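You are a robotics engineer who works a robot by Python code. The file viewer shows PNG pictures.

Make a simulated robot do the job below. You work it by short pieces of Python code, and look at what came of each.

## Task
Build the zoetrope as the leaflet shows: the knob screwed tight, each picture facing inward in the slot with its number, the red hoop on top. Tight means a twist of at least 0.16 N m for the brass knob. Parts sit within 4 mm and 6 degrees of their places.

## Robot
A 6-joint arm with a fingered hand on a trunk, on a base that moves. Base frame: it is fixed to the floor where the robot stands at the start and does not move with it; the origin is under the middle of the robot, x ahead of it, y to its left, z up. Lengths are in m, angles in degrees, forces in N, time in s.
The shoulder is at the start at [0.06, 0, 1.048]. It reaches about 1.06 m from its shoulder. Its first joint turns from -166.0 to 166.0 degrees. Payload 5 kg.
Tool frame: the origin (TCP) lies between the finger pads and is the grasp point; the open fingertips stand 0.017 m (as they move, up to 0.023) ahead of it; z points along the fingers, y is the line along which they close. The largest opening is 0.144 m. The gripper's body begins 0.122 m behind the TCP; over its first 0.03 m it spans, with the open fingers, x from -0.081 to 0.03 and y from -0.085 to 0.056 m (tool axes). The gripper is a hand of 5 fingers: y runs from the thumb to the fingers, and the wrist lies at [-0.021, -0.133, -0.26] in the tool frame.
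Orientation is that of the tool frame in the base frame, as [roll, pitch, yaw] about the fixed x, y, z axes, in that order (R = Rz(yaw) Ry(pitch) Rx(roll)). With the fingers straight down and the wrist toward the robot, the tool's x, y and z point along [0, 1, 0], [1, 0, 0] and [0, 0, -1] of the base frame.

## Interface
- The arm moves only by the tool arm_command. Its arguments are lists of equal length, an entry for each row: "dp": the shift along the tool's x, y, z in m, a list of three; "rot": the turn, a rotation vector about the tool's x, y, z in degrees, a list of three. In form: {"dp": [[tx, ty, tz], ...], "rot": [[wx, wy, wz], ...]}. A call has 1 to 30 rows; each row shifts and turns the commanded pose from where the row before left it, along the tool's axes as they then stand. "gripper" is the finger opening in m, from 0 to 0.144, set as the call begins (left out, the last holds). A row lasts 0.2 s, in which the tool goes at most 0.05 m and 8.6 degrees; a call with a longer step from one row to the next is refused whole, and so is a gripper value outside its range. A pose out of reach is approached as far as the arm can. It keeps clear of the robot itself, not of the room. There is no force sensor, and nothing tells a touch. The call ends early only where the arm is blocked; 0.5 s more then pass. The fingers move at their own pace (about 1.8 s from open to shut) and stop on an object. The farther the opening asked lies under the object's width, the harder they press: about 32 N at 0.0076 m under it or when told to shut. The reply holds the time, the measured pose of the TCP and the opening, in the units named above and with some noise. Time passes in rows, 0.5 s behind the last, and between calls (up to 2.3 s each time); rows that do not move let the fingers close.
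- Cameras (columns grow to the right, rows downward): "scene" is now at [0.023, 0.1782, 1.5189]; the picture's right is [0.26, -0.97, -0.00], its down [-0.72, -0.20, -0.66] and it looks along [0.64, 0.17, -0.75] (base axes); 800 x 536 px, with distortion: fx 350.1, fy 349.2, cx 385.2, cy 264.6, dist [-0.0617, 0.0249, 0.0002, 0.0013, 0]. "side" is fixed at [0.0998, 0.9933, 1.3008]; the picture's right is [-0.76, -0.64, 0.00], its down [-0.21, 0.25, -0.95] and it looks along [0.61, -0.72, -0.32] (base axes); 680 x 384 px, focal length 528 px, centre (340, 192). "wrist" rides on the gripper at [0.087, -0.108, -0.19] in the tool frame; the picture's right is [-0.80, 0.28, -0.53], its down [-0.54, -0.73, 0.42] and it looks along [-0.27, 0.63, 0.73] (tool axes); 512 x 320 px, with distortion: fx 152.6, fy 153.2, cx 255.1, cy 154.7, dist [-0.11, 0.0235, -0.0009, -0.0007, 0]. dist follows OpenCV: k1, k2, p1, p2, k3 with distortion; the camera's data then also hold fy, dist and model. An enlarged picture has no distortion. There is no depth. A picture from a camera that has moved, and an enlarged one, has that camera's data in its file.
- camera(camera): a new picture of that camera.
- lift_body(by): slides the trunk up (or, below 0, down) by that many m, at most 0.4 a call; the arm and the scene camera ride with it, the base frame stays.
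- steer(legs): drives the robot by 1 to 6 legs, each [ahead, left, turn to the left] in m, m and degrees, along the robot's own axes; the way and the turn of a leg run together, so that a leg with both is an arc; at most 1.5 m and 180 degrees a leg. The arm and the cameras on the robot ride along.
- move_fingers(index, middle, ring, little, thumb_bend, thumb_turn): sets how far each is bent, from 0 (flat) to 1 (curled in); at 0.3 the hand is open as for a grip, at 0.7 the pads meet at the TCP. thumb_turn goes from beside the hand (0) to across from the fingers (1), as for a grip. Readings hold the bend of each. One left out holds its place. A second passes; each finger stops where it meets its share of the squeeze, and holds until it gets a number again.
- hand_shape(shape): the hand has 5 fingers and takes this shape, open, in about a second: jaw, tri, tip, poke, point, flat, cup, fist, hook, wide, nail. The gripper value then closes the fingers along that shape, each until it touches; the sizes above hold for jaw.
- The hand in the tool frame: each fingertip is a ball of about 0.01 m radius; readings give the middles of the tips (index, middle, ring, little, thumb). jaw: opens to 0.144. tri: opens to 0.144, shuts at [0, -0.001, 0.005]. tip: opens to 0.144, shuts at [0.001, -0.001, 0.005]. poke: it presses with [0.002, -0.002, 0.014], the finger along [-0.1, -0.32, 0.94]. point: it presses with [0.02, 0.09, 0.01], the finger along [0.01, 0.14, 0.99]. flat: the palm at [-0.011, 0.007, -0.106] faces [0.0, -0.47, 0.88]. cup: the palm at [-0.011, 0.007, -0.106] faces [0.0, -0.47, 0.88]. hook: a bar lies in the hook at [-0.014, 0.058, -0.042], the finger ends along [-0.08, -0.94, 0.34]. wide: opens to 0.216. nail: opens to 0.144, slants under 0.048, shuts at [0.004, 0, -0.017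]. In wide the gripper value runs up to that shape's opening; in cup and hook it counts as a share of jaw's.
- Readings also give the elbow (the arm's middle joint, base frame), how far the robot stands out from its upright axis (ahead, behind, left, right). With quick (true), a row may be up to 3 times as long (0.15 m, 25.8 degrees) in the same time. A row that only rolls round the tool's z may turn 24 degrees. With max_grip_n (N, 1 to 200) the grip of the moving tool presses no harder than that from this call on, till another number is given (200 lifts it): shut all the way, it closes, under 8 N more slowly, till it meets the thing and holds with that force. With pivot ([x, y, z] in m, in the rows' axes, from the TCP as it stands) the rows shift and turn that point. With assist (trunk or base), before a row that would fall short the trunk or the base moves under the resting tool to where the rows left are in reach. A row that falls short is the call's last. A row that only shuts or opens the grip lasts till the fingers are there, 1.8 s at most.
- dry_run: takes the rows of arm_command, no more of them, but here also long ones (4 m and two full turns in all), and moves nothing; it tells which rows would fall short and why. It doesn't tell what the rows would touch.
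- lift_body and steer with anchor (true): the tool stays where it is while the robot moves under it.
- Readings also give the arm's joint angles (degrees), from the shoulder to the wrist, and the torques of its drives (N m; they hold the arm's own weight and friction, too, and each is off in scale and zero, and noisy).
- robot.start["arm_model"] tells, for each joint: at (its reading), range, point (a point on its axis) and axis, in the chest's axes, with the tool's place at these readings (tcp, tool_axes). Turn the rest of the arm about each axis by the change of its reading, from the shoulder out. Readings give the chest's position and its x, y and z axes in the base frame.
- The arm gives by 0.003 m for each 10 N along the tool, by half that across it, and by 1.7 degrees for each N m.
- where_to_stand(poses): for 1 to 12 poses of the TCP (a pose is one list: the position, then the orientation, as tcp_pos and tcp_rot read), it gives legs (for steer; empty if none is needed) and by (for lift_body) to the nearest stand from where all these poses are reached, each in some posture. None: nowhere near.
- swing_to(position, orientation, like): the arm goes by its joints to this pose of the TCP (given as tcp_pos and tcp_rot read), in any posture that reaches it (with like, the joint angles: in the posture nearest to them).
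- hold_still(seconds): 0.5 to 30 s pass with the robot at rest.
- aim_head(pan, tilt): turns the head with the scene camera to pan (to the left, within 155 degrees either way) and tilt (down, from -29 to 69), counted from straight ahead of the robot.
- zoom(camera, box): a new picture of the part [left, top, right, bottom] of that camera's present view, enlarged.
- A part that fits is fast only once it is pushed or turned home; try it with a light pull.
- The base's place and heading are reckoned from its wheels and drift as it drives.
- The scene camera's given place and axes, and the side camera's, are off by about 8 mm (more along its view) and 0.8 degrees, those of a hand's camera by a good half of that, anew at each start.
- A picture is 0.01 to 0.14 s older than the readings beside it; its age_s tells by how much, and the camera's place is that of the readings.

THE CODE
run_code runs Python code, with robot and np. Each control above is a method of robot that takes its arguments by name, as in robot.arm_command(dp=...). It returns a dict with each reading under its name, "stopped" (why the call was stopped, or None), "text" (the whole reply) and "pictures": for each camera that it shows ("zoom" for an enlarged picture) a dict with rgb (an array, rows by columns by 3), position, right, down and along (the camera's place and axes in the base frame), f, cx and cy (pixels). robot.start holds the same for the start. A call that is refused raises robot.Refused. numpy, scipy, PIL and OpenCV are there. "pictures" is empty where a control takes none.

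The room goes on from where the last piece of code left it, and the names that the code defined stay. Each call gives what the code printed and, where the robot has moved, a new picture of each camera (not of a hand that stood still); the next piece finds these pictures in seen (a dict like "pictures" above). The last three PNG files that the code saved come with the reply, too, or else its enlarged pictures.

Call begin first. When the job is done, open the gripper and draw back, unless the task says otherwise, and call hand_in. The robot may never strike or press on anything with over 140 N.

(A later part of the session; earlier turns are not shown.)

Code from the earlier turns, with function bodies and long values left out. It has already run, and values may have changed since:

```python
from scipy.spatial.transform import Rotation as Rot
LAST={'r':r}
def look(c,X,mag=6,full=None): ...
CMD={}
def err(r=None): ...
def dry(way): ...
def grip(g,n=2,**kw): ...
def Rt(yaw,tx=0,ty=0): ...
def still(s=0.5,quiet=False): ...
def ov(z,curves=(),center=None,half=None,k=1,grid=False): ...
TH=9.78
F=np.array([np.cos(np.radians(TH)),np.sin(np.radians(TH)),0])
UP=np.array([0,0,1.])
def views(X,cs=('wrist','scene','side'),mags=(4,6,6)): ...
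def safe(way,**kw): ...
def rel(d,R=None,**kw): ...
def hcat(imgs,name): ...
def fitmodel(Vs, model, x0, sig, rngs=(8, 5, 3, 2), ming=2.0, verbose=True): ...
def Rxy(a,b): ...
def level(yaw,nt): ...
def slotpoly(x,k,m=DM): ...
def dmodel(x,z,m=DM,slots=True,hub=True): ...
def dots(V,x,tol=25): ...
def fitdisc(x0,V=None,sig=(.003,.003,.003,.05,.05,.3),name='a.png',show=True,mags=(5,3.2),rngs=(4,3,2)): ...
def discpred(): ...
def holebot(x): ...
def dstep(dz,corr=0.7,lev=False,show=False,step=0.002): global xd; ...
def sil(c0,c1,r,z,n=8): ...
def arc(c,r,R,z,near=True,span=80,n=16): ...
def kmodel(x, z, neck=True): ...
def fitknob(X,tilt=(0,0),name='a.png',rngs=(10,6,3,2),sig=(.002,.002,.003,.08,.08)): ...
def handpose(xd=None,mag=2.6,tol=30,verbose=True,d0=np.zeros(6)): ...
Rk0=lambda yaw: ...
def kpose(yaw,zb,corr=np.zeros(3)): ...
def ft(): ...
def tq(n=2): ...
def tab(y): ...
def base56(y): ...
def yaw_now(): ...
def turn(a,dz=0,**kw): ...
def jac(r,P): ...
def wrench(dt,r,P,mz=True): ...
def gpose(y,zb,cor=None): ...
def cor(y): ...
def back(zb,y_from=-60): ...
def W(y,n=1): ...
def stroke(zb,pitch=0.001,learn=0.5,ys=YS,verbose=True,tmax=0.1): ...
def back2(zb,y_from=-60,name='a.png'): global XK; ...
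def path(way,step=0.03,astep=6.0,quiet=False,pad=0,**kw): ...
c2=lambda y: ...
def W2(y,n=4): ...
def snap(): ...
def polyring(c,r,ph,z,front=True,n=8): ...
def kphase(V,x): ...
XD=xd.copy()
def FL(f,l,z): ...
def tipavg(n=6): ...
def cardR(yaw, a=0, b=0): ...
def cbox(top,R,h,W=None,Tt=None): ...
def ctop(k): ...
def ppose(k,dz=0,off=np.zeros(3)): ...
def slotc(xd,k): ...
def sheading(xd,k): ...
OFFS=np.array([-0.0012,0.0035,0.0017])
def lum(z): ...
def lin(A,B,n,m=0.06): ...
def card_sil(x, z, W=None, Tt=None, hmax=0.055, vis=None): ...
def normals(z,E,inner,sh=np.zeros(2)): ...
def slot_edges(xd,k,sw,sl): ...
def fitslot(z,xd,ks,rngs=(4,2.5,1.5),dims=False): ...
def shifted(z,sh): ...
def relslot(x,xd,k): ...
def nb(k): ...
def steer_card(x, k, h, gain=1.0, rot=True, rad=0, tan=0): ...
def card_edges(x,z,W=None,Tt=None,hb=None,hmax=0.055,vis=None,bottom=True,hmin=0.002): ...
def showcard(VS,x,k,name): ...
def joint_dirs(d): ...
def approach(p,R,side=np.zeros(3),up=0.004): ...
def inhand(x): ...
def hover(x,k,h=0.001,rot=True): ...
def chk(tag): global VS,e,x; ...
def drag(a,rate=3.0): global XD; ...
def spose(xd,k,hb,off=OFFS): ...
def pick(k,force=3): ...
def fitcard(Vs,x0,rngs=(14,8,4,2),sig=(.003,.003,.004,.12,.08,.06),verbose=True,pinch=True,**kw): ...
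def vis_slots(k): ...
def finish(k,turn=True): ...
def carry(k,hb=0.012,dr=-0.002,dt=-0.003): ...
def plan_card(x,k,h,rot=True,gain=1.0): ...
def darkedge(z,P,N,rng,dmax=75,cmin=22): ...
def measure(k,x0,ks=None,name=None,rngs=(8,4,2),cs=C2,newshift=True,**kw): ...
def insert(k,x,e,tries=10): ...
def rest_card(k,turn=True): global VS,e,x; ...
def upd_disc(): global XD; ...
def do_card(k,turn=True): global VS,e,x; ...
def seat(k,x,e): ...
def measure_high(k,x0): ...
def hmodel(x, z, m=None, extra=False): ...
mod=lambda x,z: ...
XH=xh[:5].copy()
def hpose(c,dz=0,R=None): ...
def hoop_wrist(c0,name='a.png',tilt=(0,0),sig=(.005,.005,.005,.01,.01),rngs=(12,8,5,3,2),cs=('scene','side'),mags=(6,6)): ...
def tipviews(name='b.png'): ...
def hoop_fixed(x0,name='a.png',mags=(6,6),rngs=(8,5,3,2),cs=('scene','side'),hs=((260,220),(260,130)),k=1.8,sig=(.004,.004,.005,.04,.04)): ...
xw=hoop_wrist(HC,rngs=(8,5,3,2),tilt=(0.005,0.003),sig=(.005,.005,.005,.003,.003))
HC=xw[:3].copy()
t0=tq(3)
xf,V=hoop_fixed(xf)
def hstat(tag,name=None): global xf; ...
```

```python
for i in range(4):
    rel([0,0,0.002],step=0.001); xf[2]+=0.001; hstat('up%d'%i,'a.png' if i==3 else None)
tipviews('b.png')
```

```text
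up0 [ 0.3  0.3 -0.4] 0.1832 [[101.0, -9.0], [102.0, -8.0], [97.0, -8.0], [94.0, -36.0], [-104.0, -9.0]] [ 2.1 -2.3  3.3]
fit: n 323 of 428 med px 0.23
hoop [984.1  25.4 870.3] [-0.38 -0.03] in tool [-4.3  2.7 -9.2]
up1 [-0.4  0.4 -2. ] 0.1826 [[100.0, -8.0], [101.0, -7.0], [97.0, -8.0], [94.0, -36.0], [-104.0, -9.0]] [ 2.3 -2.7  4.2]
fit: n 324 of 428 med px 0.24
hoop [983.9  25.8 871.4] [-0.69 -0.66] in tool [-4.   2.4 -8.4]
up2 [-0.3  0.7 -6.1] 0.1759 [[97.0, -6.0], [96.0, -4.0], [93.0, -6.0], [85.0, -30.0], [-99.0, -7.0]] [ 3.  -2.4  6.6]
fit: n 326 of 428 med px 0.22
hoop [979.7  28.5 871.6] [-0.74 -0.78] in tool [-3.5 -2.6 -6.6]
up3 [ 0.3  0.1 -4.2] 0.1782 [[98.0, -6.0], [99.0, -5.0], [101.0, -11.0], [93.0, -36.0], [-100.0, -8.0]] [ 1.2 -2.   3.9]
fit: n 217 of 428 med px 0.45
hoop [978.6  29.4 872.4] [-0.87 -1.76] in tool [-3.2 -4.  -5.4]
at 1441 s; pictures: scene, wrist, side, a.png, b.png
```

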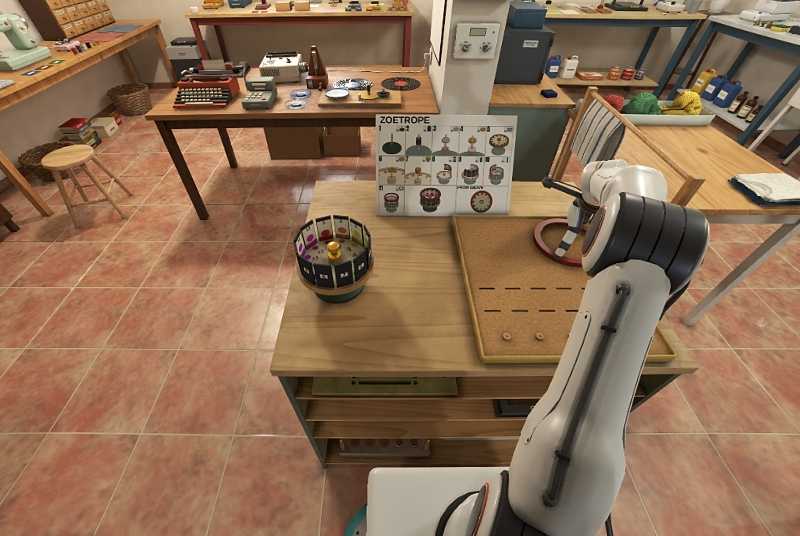

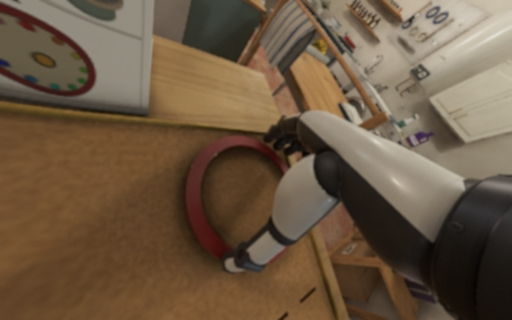

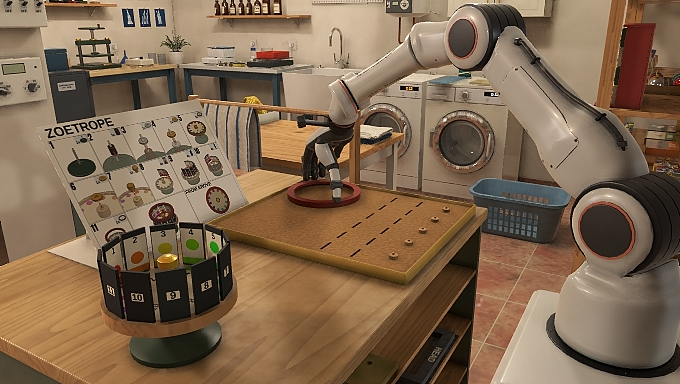

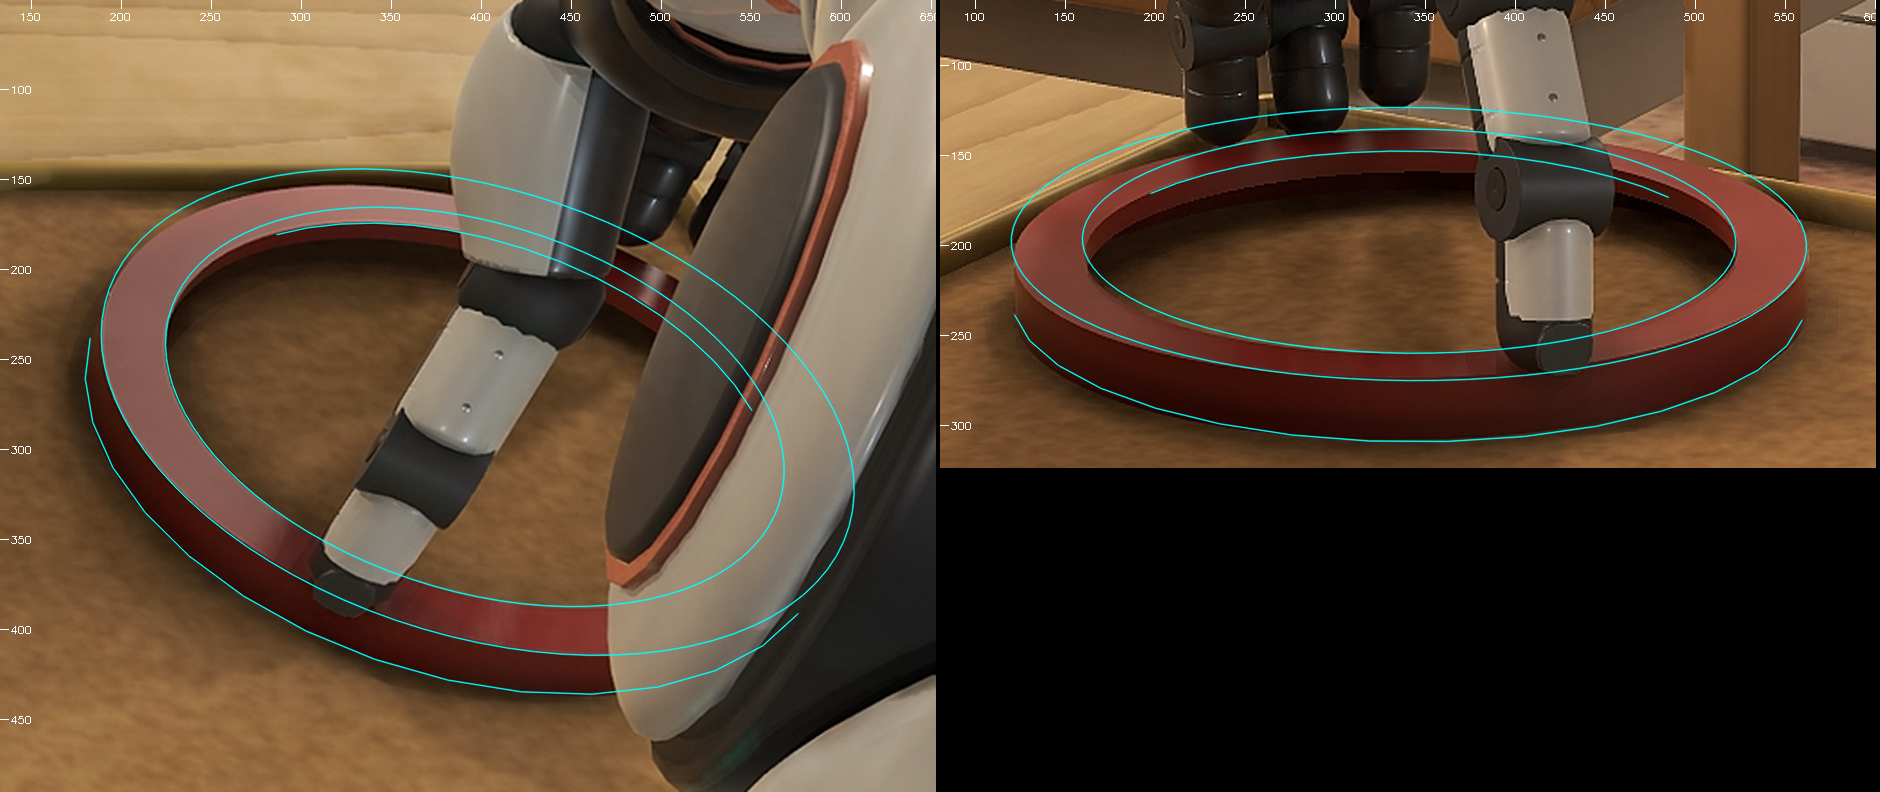

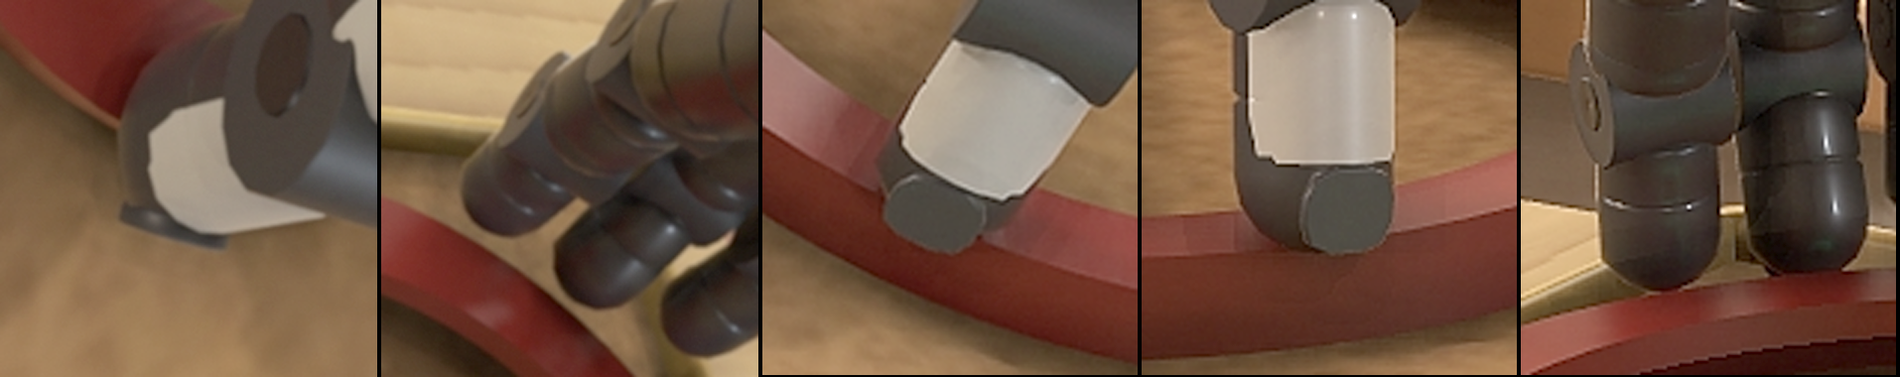

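```python
rel([0,0,0.02],step=0.005,pad=1)
safe([(CMD['p']+UP*0.12,CMD['R']),(np.r_[(XH[:3]-F*0.0875)[:2],1.03],Rt(TH))],quiet=True,pad=1)
r=robot.hand_shape(shape='tri'); still(1.5,True); grip(0.040,n=2)
xf,V=hoop_fixed(np.r_[0.976,0.031,0.8695,XH[3:]],rngs=(14,10,6,4,2),sig=(.006,.006,.002,.005,.005))
```

```text
grip 0.0379 [0.0117, 0.0292, 0.0061] [-0.0001, -0.0301, 0.0038] [0.6, 0.6, 0.95, 0.96, 0.59, 1.0] err [ 2.  -1.6  2.2] [ 0.03 -0.2   0.12]
fit: n 433 of 428 med px 0.24
hoop [978.2  29.  869.7] [-0.08  0.32] in tool [  1.4  86.2 160.3]
at 1451 s; pictures: scene, wrist, side, a.png
```

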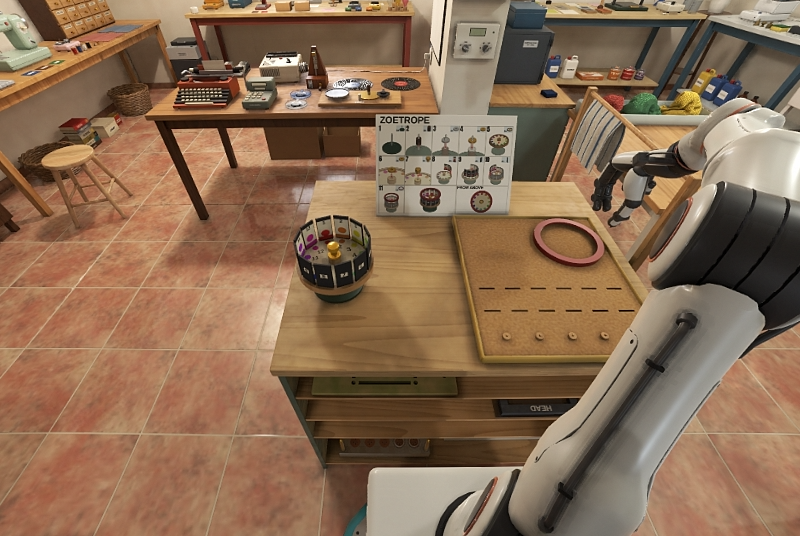

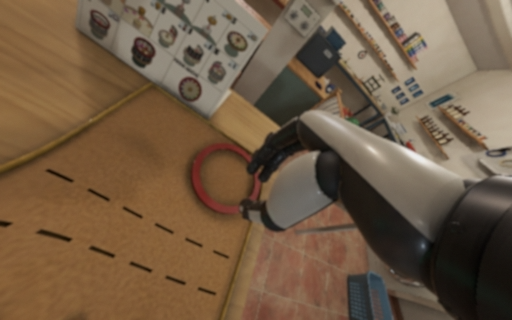

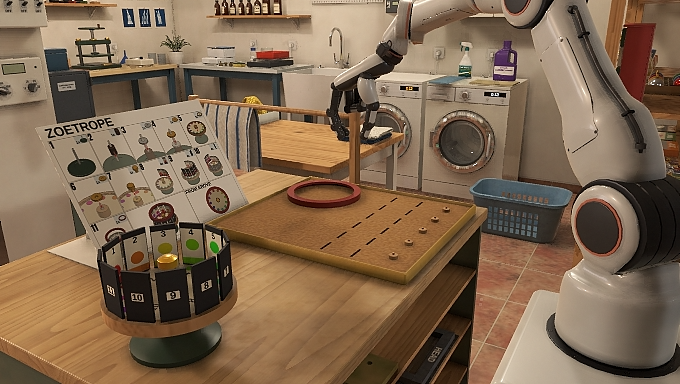

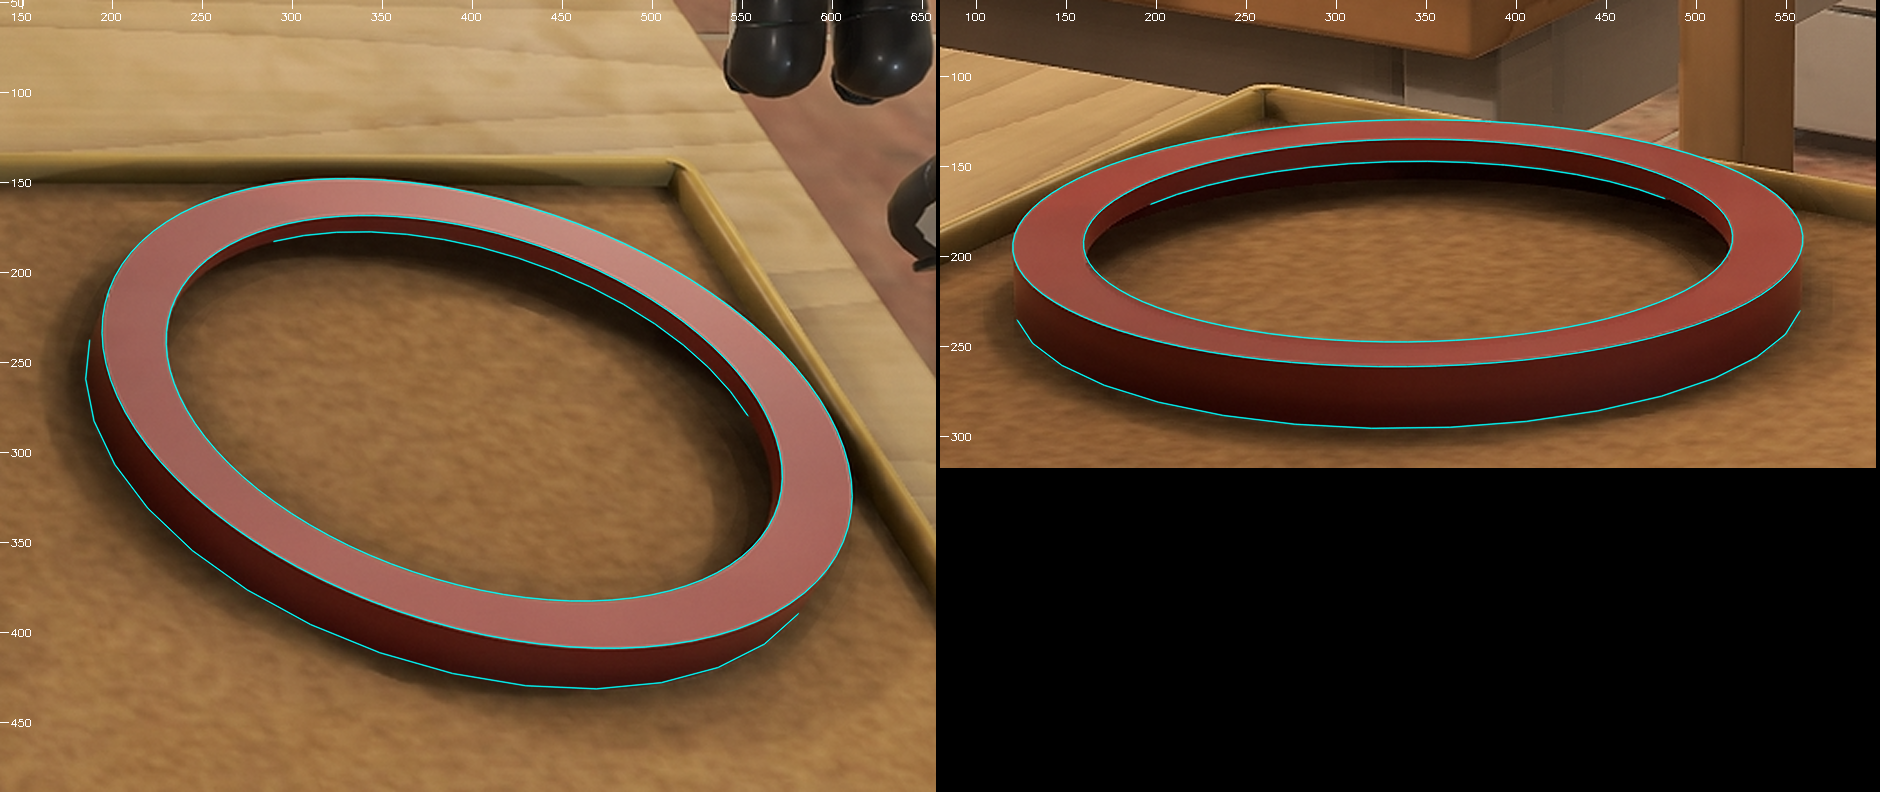

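```python
XH=xf.copy(); RG=Rt(TH,0.0)
grip(0.032,n=1)
G=XH[:3]-F*0.0872+np.array([-0.0018,0.0025,0]); PG=np.array([0,-0.0004,0.005])
def gp(h): return (np.r_[G[:2],0.8545+h]-RG@PG,RG)    # h: ball centres over the tray
safe([gp(0.04),gp(0.022),gp(0.018)],step=0.015,quiet=True,pad=1)
xw=hoop_wrist(XH[:3]+np.array([-0.002,0.0025,-0.001]),rngs=(8,5,3,2),tilt=(0.005,0.003),sig=(.005,.005,.005,.003,.003))
t0=tq(3)
for h in np.arange(0.015,0.006,-0.001):
    path([gp(h)],step=0.002,quiet=True); w=wrench(tq(2)-t0,LAST['r'],CMD['p'],False); print(round(h,4),w.round(1),err()[0],(np.array(LAST['r']['fingertips'])[[0,1,4],1:]*1000).round(0).tolist())
    if w[2]<-2.0: break
def tipviews(name='b.png'):
    P=CMD['p']+CMD['R']@np.array([0,0,0.003])+np.array([0.002,-0.003,0]); I=[]
    for c,hh,k in (('wrist',(150,140),2),('scene',(100,95),3),('side',(110,85),3.2)):
        z=look(c,P,6 if c!='wrist' else 5); I.append(ov(z,[],P,hh,k))
    hcat([np.clip((i/255.)**0.7*270,0,255).astype('uint8') for i in I],name)
tipviews()
```

```text
grip 0.0327 [0.0115, 0.0261, 0.0063] [0.0005, -0.0269, 0.0044] [0.61, 0.61, 0.95, 0.96, 0.61, 1.0] err [ 2.  -1.6  2.2] [ 0.03 -0.2   0.12]
fit: n 131 of 198 med px 0.24
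hoop [978.3  31.7 866.4] [0.15 0.23] in tool [-0.  88.7 11.1]
0.015 [-0.3 -0.1  0.3] [ 1.5 -2.9  2.9] [[26.0, 6.0], [26.0, 6.0], [-27.0, 4.0]]
0.014 [-0.2  0.  -0. ] [ 1.1 -3.1  2.9] [[26.0, 6.0], [26.0, 6.0], [-27.0, 4.0]]
0.013 [-0.3 -0.1  0.2] [ 1.3 -2.3  3.6] [[26.0, 6.0], [26.0, 6.0], [-27.0, 4.0]]
0.012 [-0.3 -0.   0.1] [ 1.2 -2.   4.5] [[26.0, 6.0], [26.0, 6.0], [-27.0, 4.0]]
0.011 [-0.5 -0.2 -1.4] [ 1.9 -2.4  3.8] [[26.0, 6.0], [26.0, 6.0], [-27.0, 5.0]]
0.01 [-0.2 -0.2 -2.8] [ 2.  -1.7  3.7] [[26.0, 7.0], [26.0, 5.0], [-25.0, 4.0]]
at 1465 s; pictures: scene, wrist, side, a.png, b.png
```

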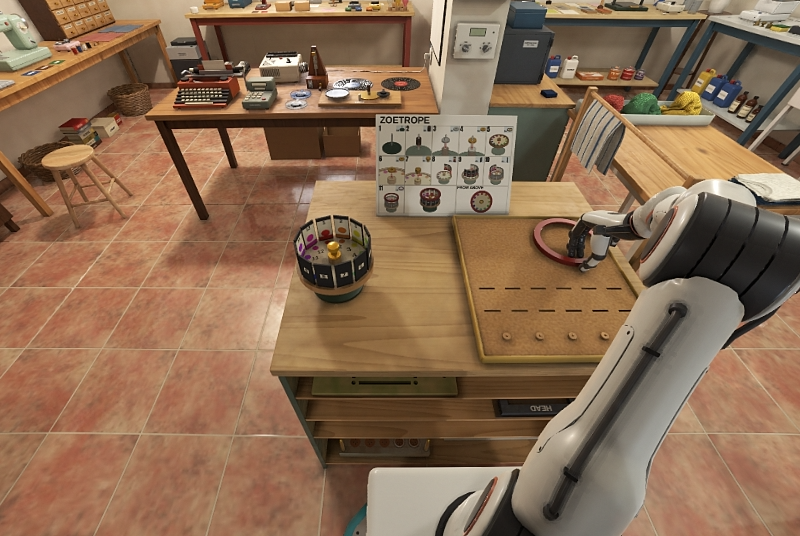

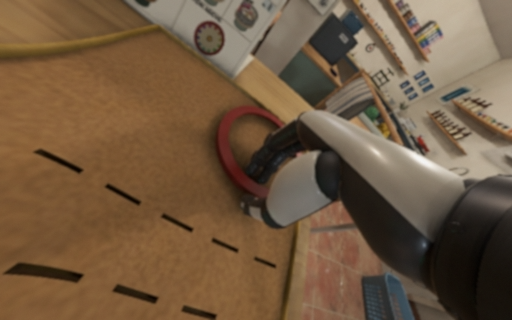

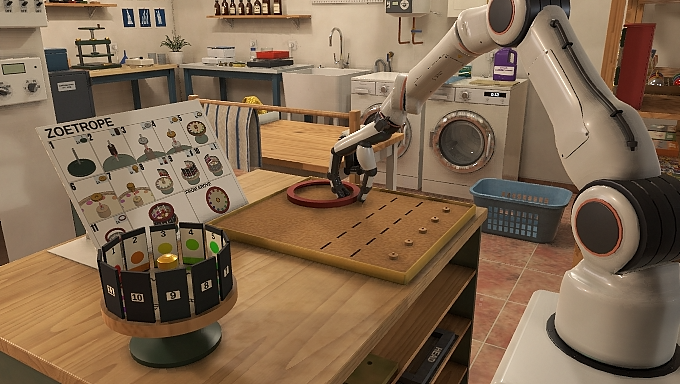

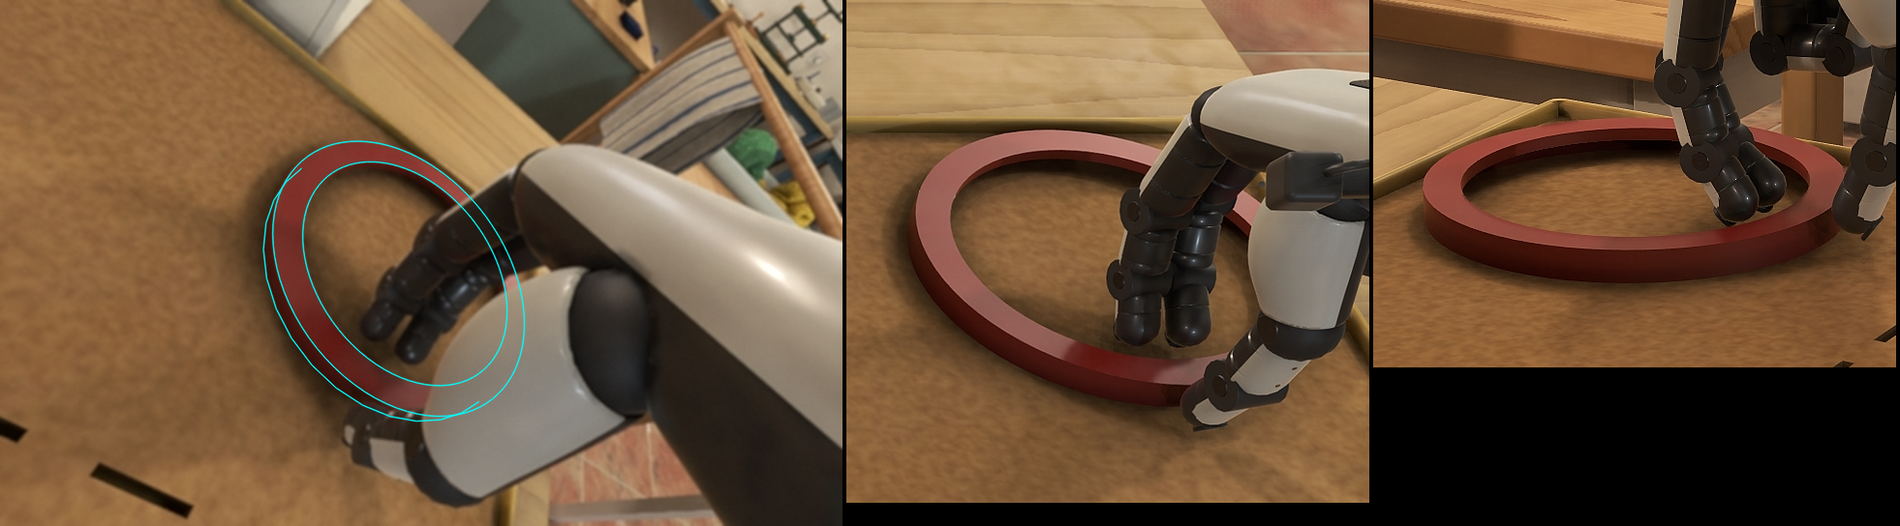

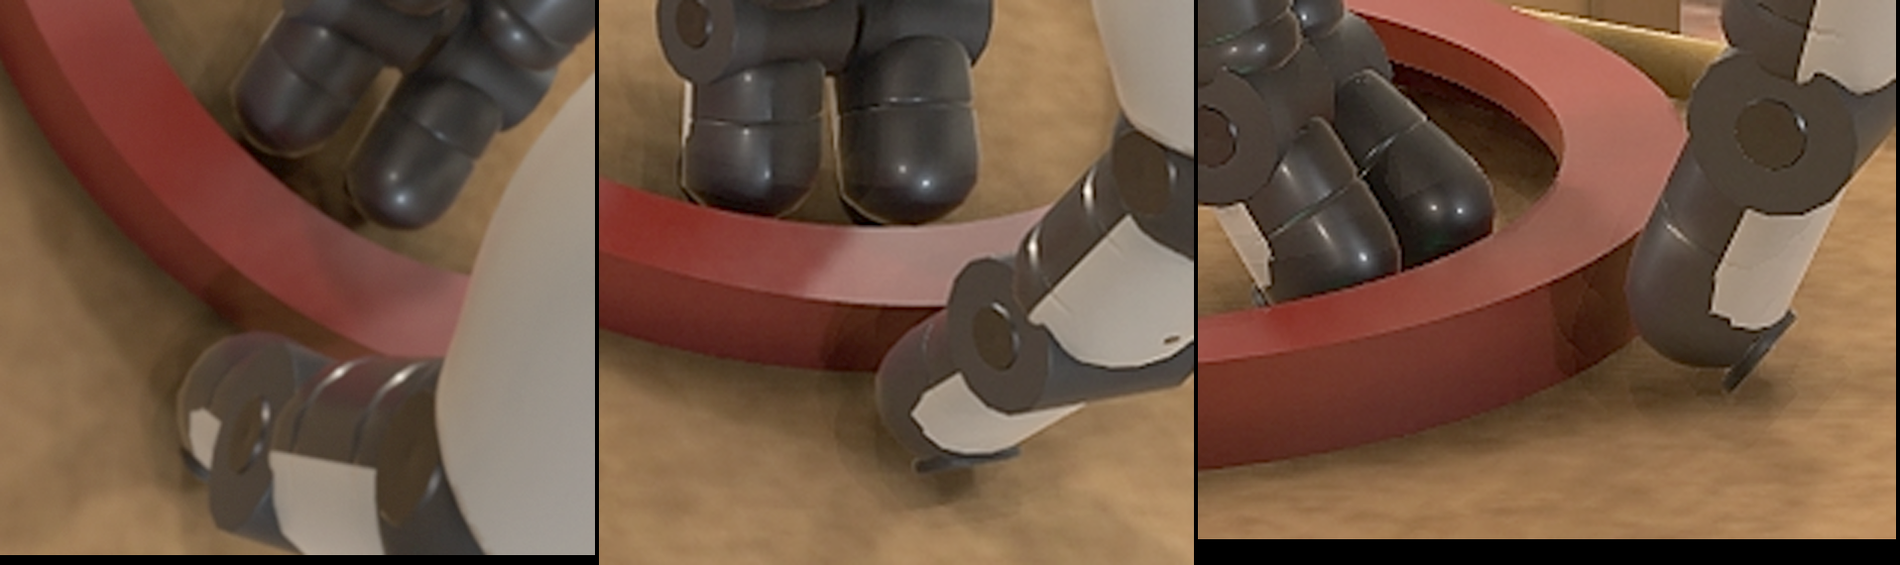

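```python
path([gp(0.011)],step=0.002,quiet=True,pad=1)
grip(0.0,n=3,max_grip_n=18)
hstat('shut'); tipviews('b.png')
for i in range(5):
    rel([0,0,0.003],step=0.0015); xf[2]+=0.0015
    w=wrench(tq(2)-t0,LAST['r'],CMD['p'],False); print(i,w.round(1),LAST['r']['finger_gap'],(np.array(LAST['r']['fingertips'])[[0,1,4],1:]*1000).round(0).tolist())
    xf,V=hoop_fixed(xf,name='a.png',rngs=(10,7,4,3,2),sig=(.004,.004,.005,.06,.06))
tipviews('c.png')
```

```text
grip 0.01 [0.012, 0.0135, 0.0047] [0.0001, -0.0196, 0.0051] [0.68, 0.68, 1.0, 1.0, 0.66, 1.0] err [ 0.7 -3.1  4.5] [-0.1  -0.02  0.22]
shut [ 1.5 -0.1 -3.6] 0.01 [[14.0, 5.0], [13.0, 5.0], [-7.0, -92.0], [-7.0, -100.0], [-20.0, 5.0]] [ 0.7 -3.1  4.5]
fit: n 330 of 428 med px 0.24
hoop [975.2  26.1 869.7] [-0.1   0.33] in tool [-5.  84.7  0.8]
0 [-0.3  0.   0.5] 0.01 [[15.0, 5.0], [13.0, 5.0], [-20.0, 5.0]]
fit: n 329 of 428 med px 0.23
hoop [976.2  25.7 870.7] [-0.    0.93] in tool [-5.7 85.6  2.8]
1 [-0.1  0.   0.6] 0.01 [[15.0, 5.0], [13.0, 5.0], [-20.0, 5.0]]
fit: n 330 of 428 med px 0.23
hoop [977.   26.  872.2] [-0.03  1.86] in tool [-5.4 86.5  4.3]
2 [0.  0.  0.7] 0.0104 [[15.0, 5.0], [13.0, 7.0], [-19.0, 4.0]]
fit: n 332 of 428 med px 0.24
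hoop [976.4  25.8 873.9] [-0.08  2.68] in tool [-5.6 85.8  5.6]
3 [ 0.  -0.   0.6] 0.0104 [[15.0, 5.0], [13.0, 7.0], [-19.0, 4.0]]
fit: n 329 of 428 med px 0.24
hoop [976.2  26.1 876.7] [-0.06  2.7 ] in tool [-5.2 85.7  5.8]
4 [ 0.1 -0.1  0.6] 0.0104 [[15.0, 5.0], [13.0, 7.0], [-19.0, 4.0]]
fit: n 326 of 428 med px 0.24
hoop [976.4  25.9 880.2] [-0.06  2.72] in tool [-5.4 85.8  5.3]
at 1478 s; pictures: scene, wrist, side, b.png, a.png, c.png
```

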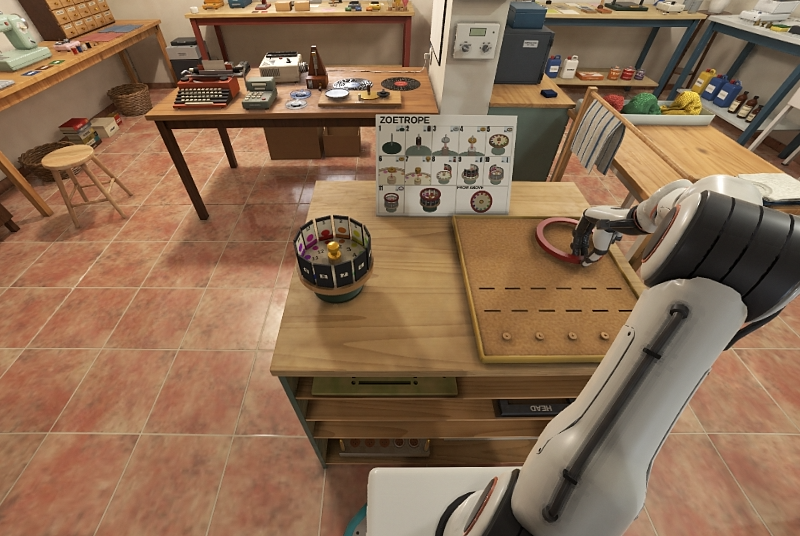

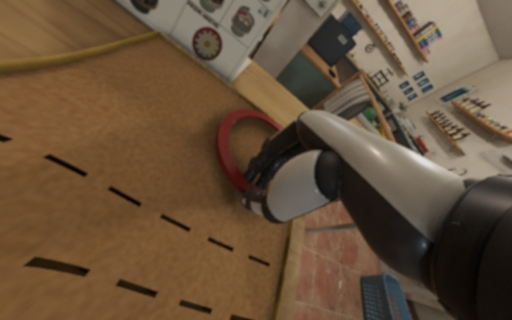

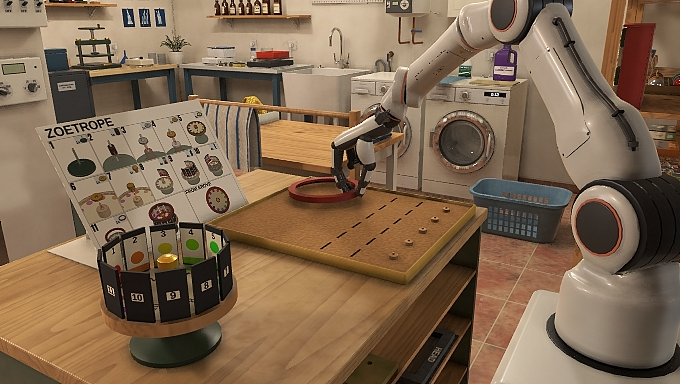

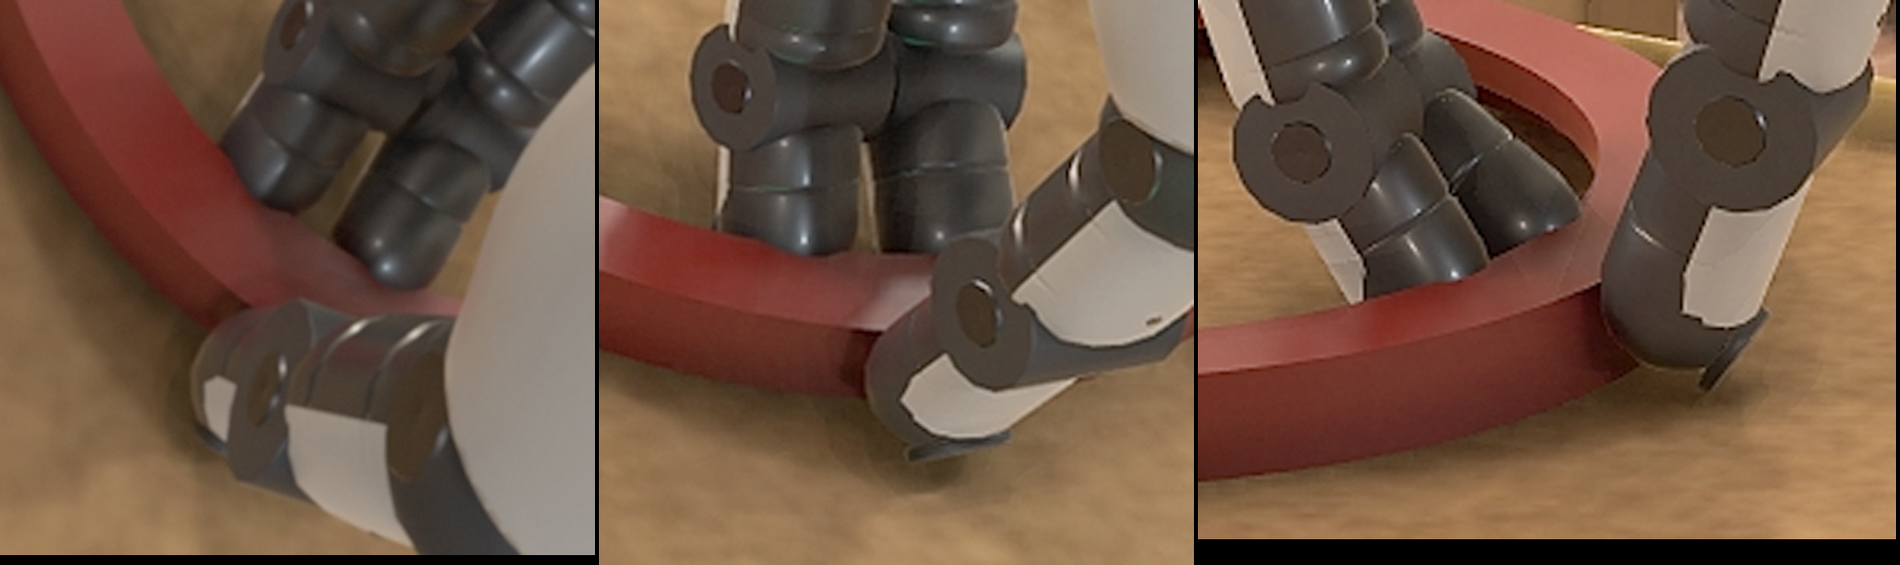

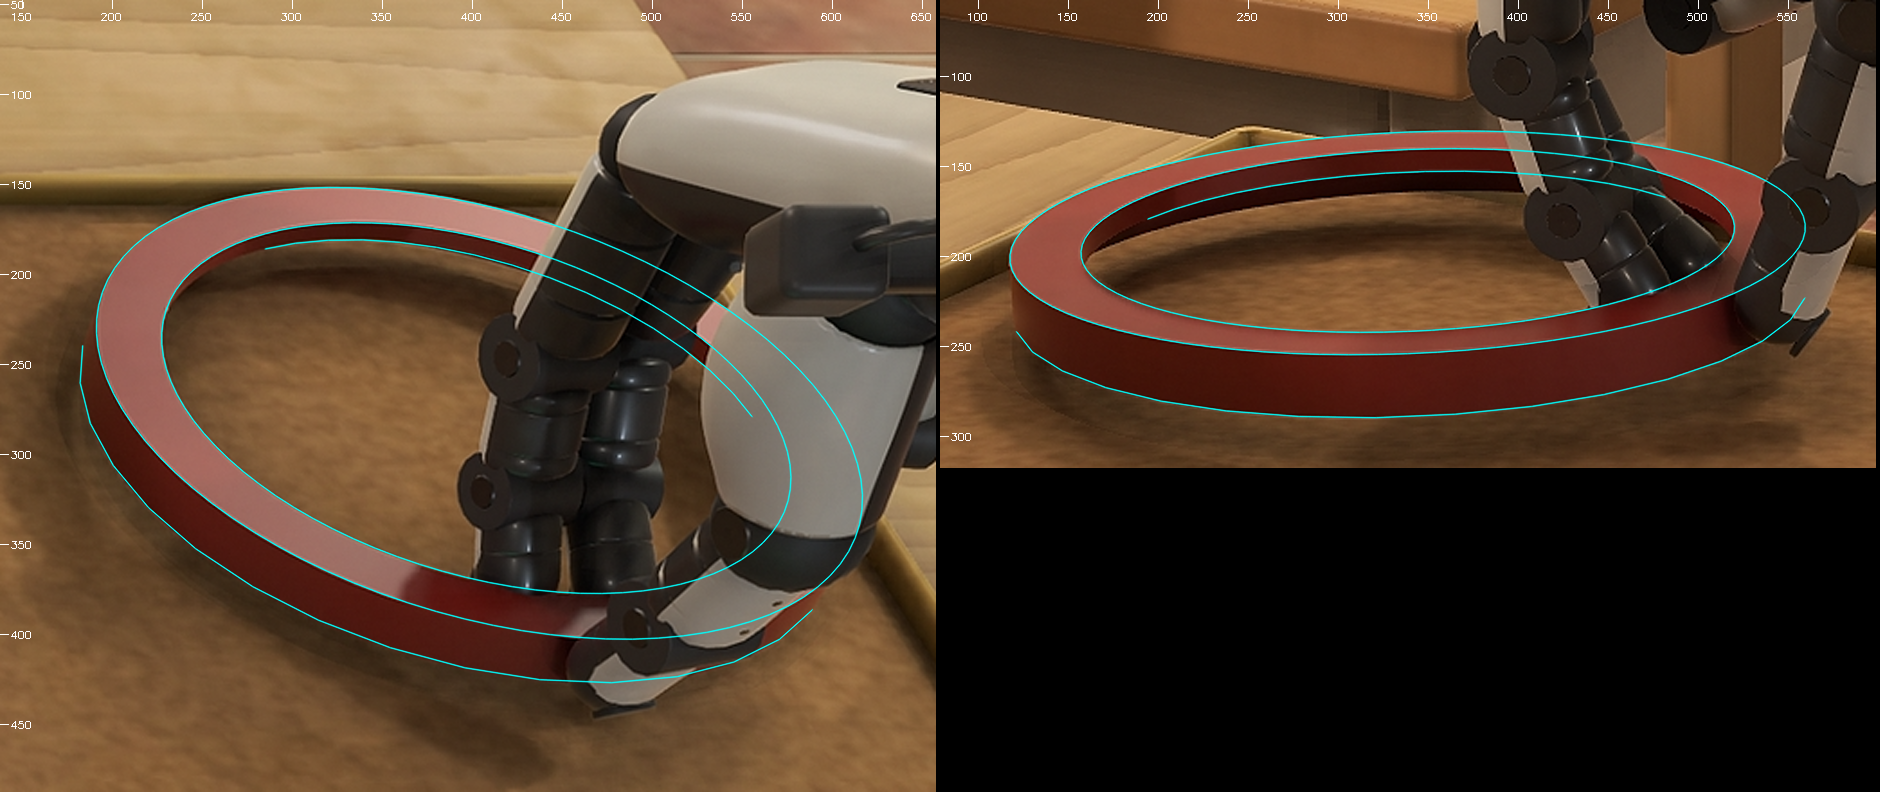

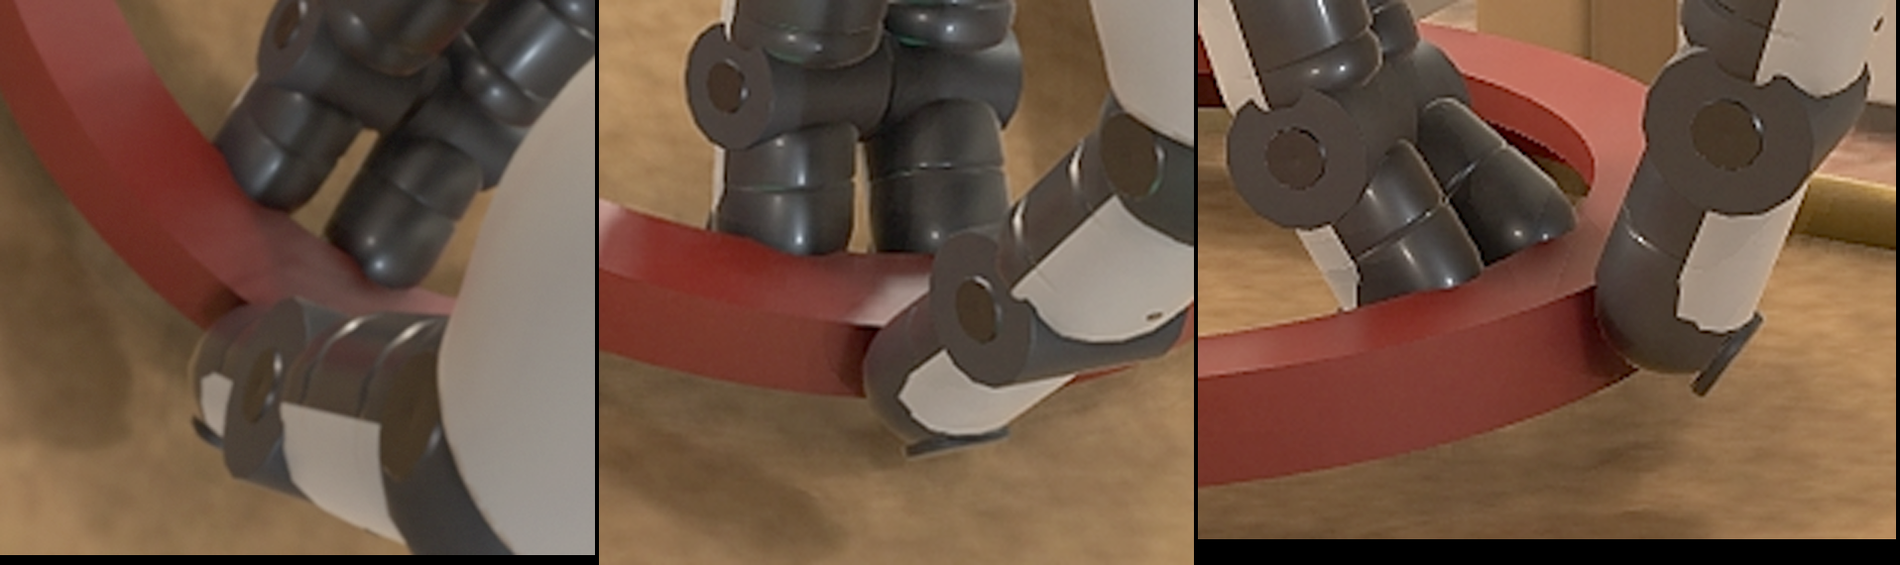

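```python
for i in range(3):
    still(5,True); xf,V=hoop_fixed(xf,name=None,rngs=(10,7,4,3,2),sig=(.004,.004,.005,.06,.06)); print(LAST['r']['finger_gap'])
tipviews('c.png')
NB=np.radians([-0.11,0.32])    # reading of "level"
def hheld(x):
    n=Rxy(x[3]-NB[0],x[4]-NB[1])@UP; return CMD['R'].T@(x[:3]-CMD['p']),CMD['R'].T@n
hc,hn=hheld(xf); hc=hc-CMD['R'].T@np.array([0.001,-0.003,0.0015]); print(hc,hn)
def dpose(yaw,c,off=OFFS):
    R=level(yaw,hn); return (np.array(c)-R@hc+off,R)
DC=np.r_[XD[:2],0.997+0.006]     # hoop top centre when seated
for yaw in (40,70,100,120):
    print(yaw,dry([(CMD['p']+UP*0.17,CMD['R']),dpose(yaw,DC+UP*0.04),dpose(yaw,DC)])[:60])
```

```text
fit: n 329 of 428 med px 0.24
hoop [976.1  26.4 879.9] [-0.53  2.78] in tool [-5.  85.7  5.6]
0.0097
fit: n 325 of 428 med px 0.24
hoop [976.2  26.3 879.9] [-0.54  2.78] in tool [-5.  85.7  5.6]
0.0097
fit: n 331 of 428 med px 0.24
hoop [975.1  29.1 877.8] [0.8  3.99] in tool [-2.1 85.1  7.7]
0.0079
[0.00101325 0.08464429 0.00920434] [-0.02647103  0.06034499 -0.99782652]
40 every row is in reach
fingertips at the last pose, as now be
70 every row is in reach
fingertips at the last pose, as now be
100 every row is in reach
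fingertips at the last pose, as now be
120 every row is in reach
fingertips at the last pose, as now be
at 1493 s; pictures: scene, wrist, side, c.png
```

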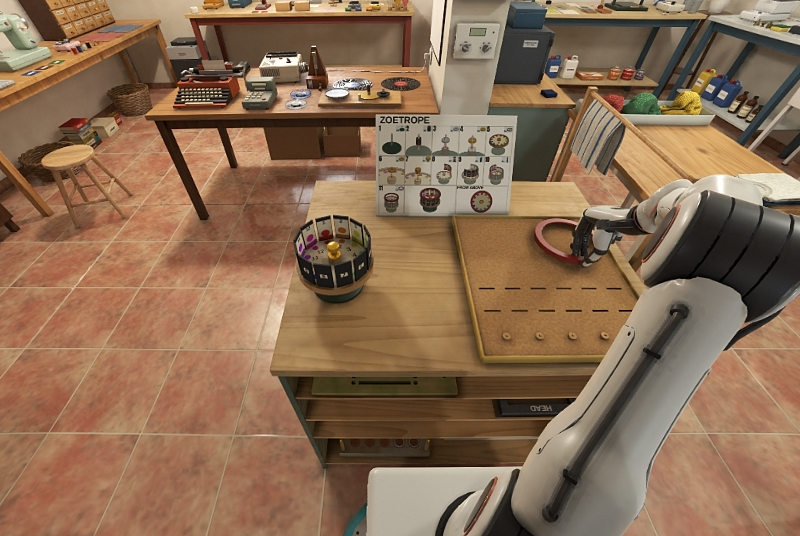

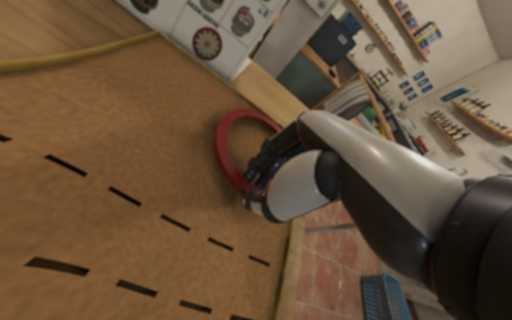

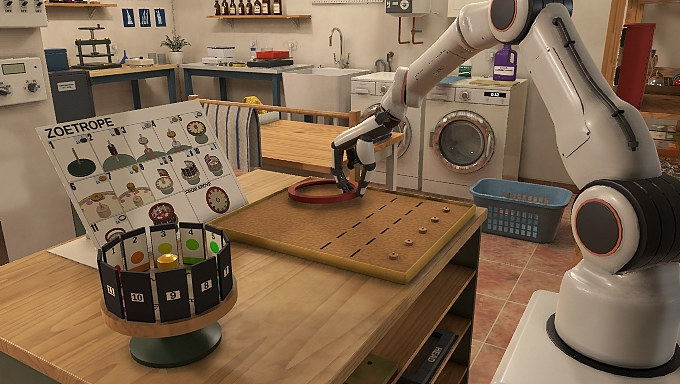

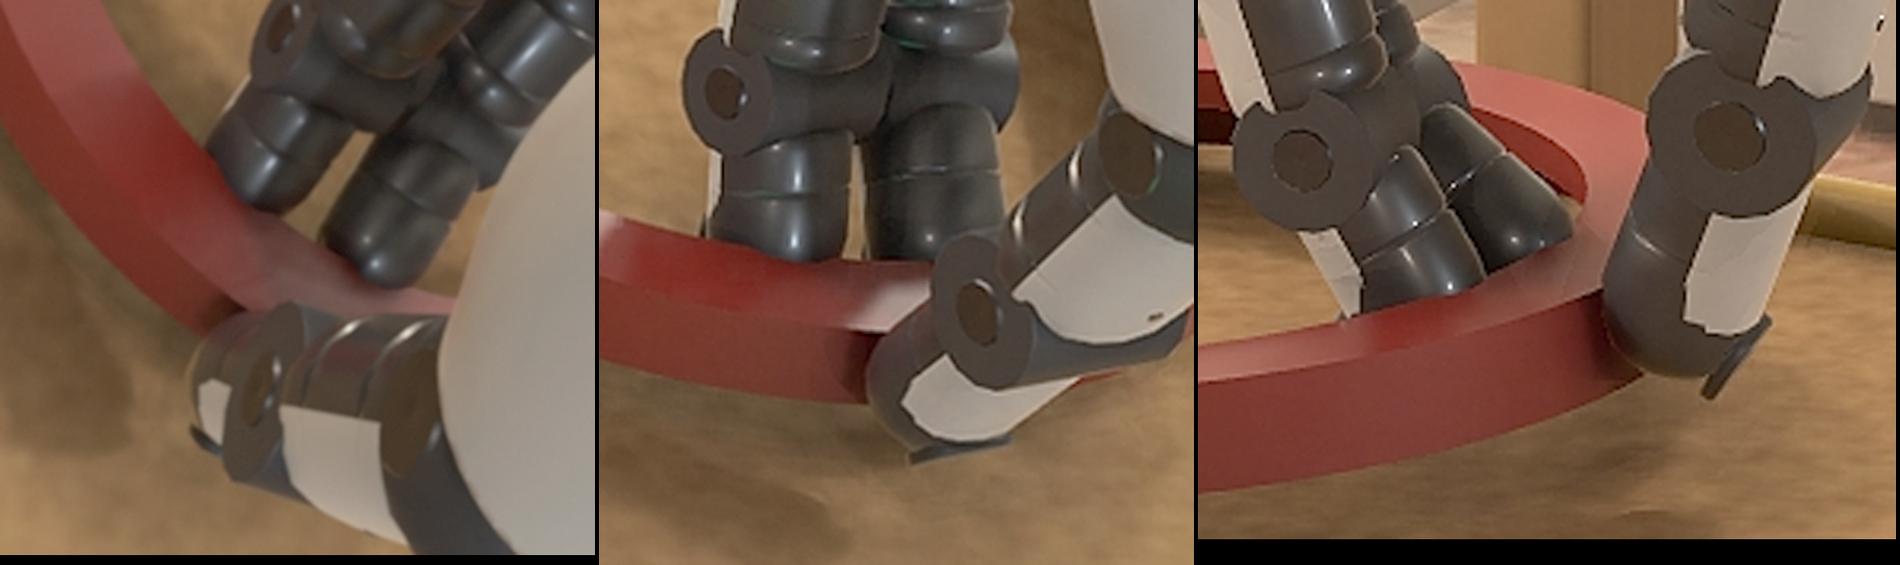

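```python
path([gp(0.012)],step=0.003,quiet=True,pad=1)
grip(0.032,n=2)
rel([0,0,0.003],pad=1)
xf,V=hoop_fixed(np.r_[xf[:2],0.8697,NB],name=None,rngs=(10,7,4,3,2),sig=(.004,.004,.003,.02,.02))
G=xf[:3]-F*0.0872+np.array([-0.0012,0.0025,0])
path([gp(0.015),gp(0.0108)],step=0.002,quiet=True,pad=1)
print('touch',wrench(tq(1)-t0,LAST['r'],CMD['p'],False).round(1))
grip(0.0,n=3,max_grip_n=18)
xf,V=hoop_fixed(xf,name=None,rngs=(10,7,4,3,2),sig=(.004,.004,.003,.02,.02))
rel([0,0,0.016],step=0.003,pad=1); xf[2]+=0.011; xf[4]+=0.04
xf,V=hoop_fixed(xf,name='b.png',rngs=(12,8,5,3,2),sig=(.004,.004,.005,.06,.06))
hc,hn=hheld(xf); hc=hc-CMD['R'].T@np.array([0.001,-0.003,0.0015]); print(hc,hn,LAST['r']['finger_gap'])
droop=np.degrees(np.arccos(abs(hn[2])))
YD=90
if xf[2]>0.877 and droop<3.6:
    p1,R1=dpose(YD,DC+UP*0.019); pa=CMD['p'].copy(); Ra=CMD['R']
    from scipy.spatial.transform import Slerp
    sl=Slerp([0,1],Rot.from_matrix([Ra,R1])); way=[]; ca=pa+Ra@hc; cb=DC+OFFS
    n=28
    for i in range(1,n+1):
        u=i/n; s=u*u*(3-2*u); zz=min(1,u/0.55); zz=zz*zz*(3-2*zz); R=sl(s).as_matrix()
        c=ca+(cb-ca)*s; c[2]=ca[2]+(DC[2]+0.045-ca[2])*zz; way.append((c-R@hc,R))
    print(dry(way[3::4])[:40])
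    assert dry(way[3::4]).startswith('every')
    path(way,step=0.048,astep=8.4,quiet=True)
    path([(p1+UP*0.012,R1),(p1,R1)],step=0.008,quiet=True)
    HK=dict(mags=(6,3.2),hs=((260,240),(260,170)),sig=(.004,.004,.005,.06,.06))
    xf,V=hoop_fixed(np.r_[DC+UP*0.019,NB],name='a.png',rngs=(14,10,6,4,2),**HK); print('rel drum',((xf[:3]-DC)*1000).round(1),LAST['r']['finger_gap'])
```

```text
grip 0.0306 [0.0127, 0.0251, 0.0062] [0.0006, -0.0239, 0.0035] [0.62, 0.62, 0.96, 0.96, 0.62, 1.0] err [ 1.9 -2.5  1.8] [-0.06 -0.21  0.22]
fit: n 354 of 428 med px 0.24
hoop [980.8  27.  869.6] [-0.1   0.32] in tool [-5.2 90.3  4.9]
touch [-0.6 -0.  -2. ]
grip 0.0097 [0.0136, 0.0136, 0.0056] [0.0004, -0.0189, 0.0039] [0.68, 0.68, 0.99, 1.0, 0.66, 1.0] err [ 0.9 -2.3  3.5] [-0.06 -0.21  0.12]
fit: n 327 of 428 med px 0.24
hoop [978.8  27.2 869.6] [-0.13  0.35] in tool [-2.1 85.7  0.7]
fit: n 329 of 428 med px 0.28
hoop [977.9  28.1 883.2] [-0.78  1.91] in tool [-1.1 85.   3.1]
[0.00204399 0.08449855 0.00460601] [ 0.00673712  0.02928693 -0.99954834] 0.0102
every row is in reach
fingertips at the 
fit: n 370 of 428 med px 0.47
hoop [ 723.7  641.6 1017.9] [-2.61  0.88] in tool [ 1.  81.3 10.4]
rel drum [-0.2  0.5 14.9] 0.0094
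at 1510 s; pictures: scene, wrist, side, b.png, a.png
```

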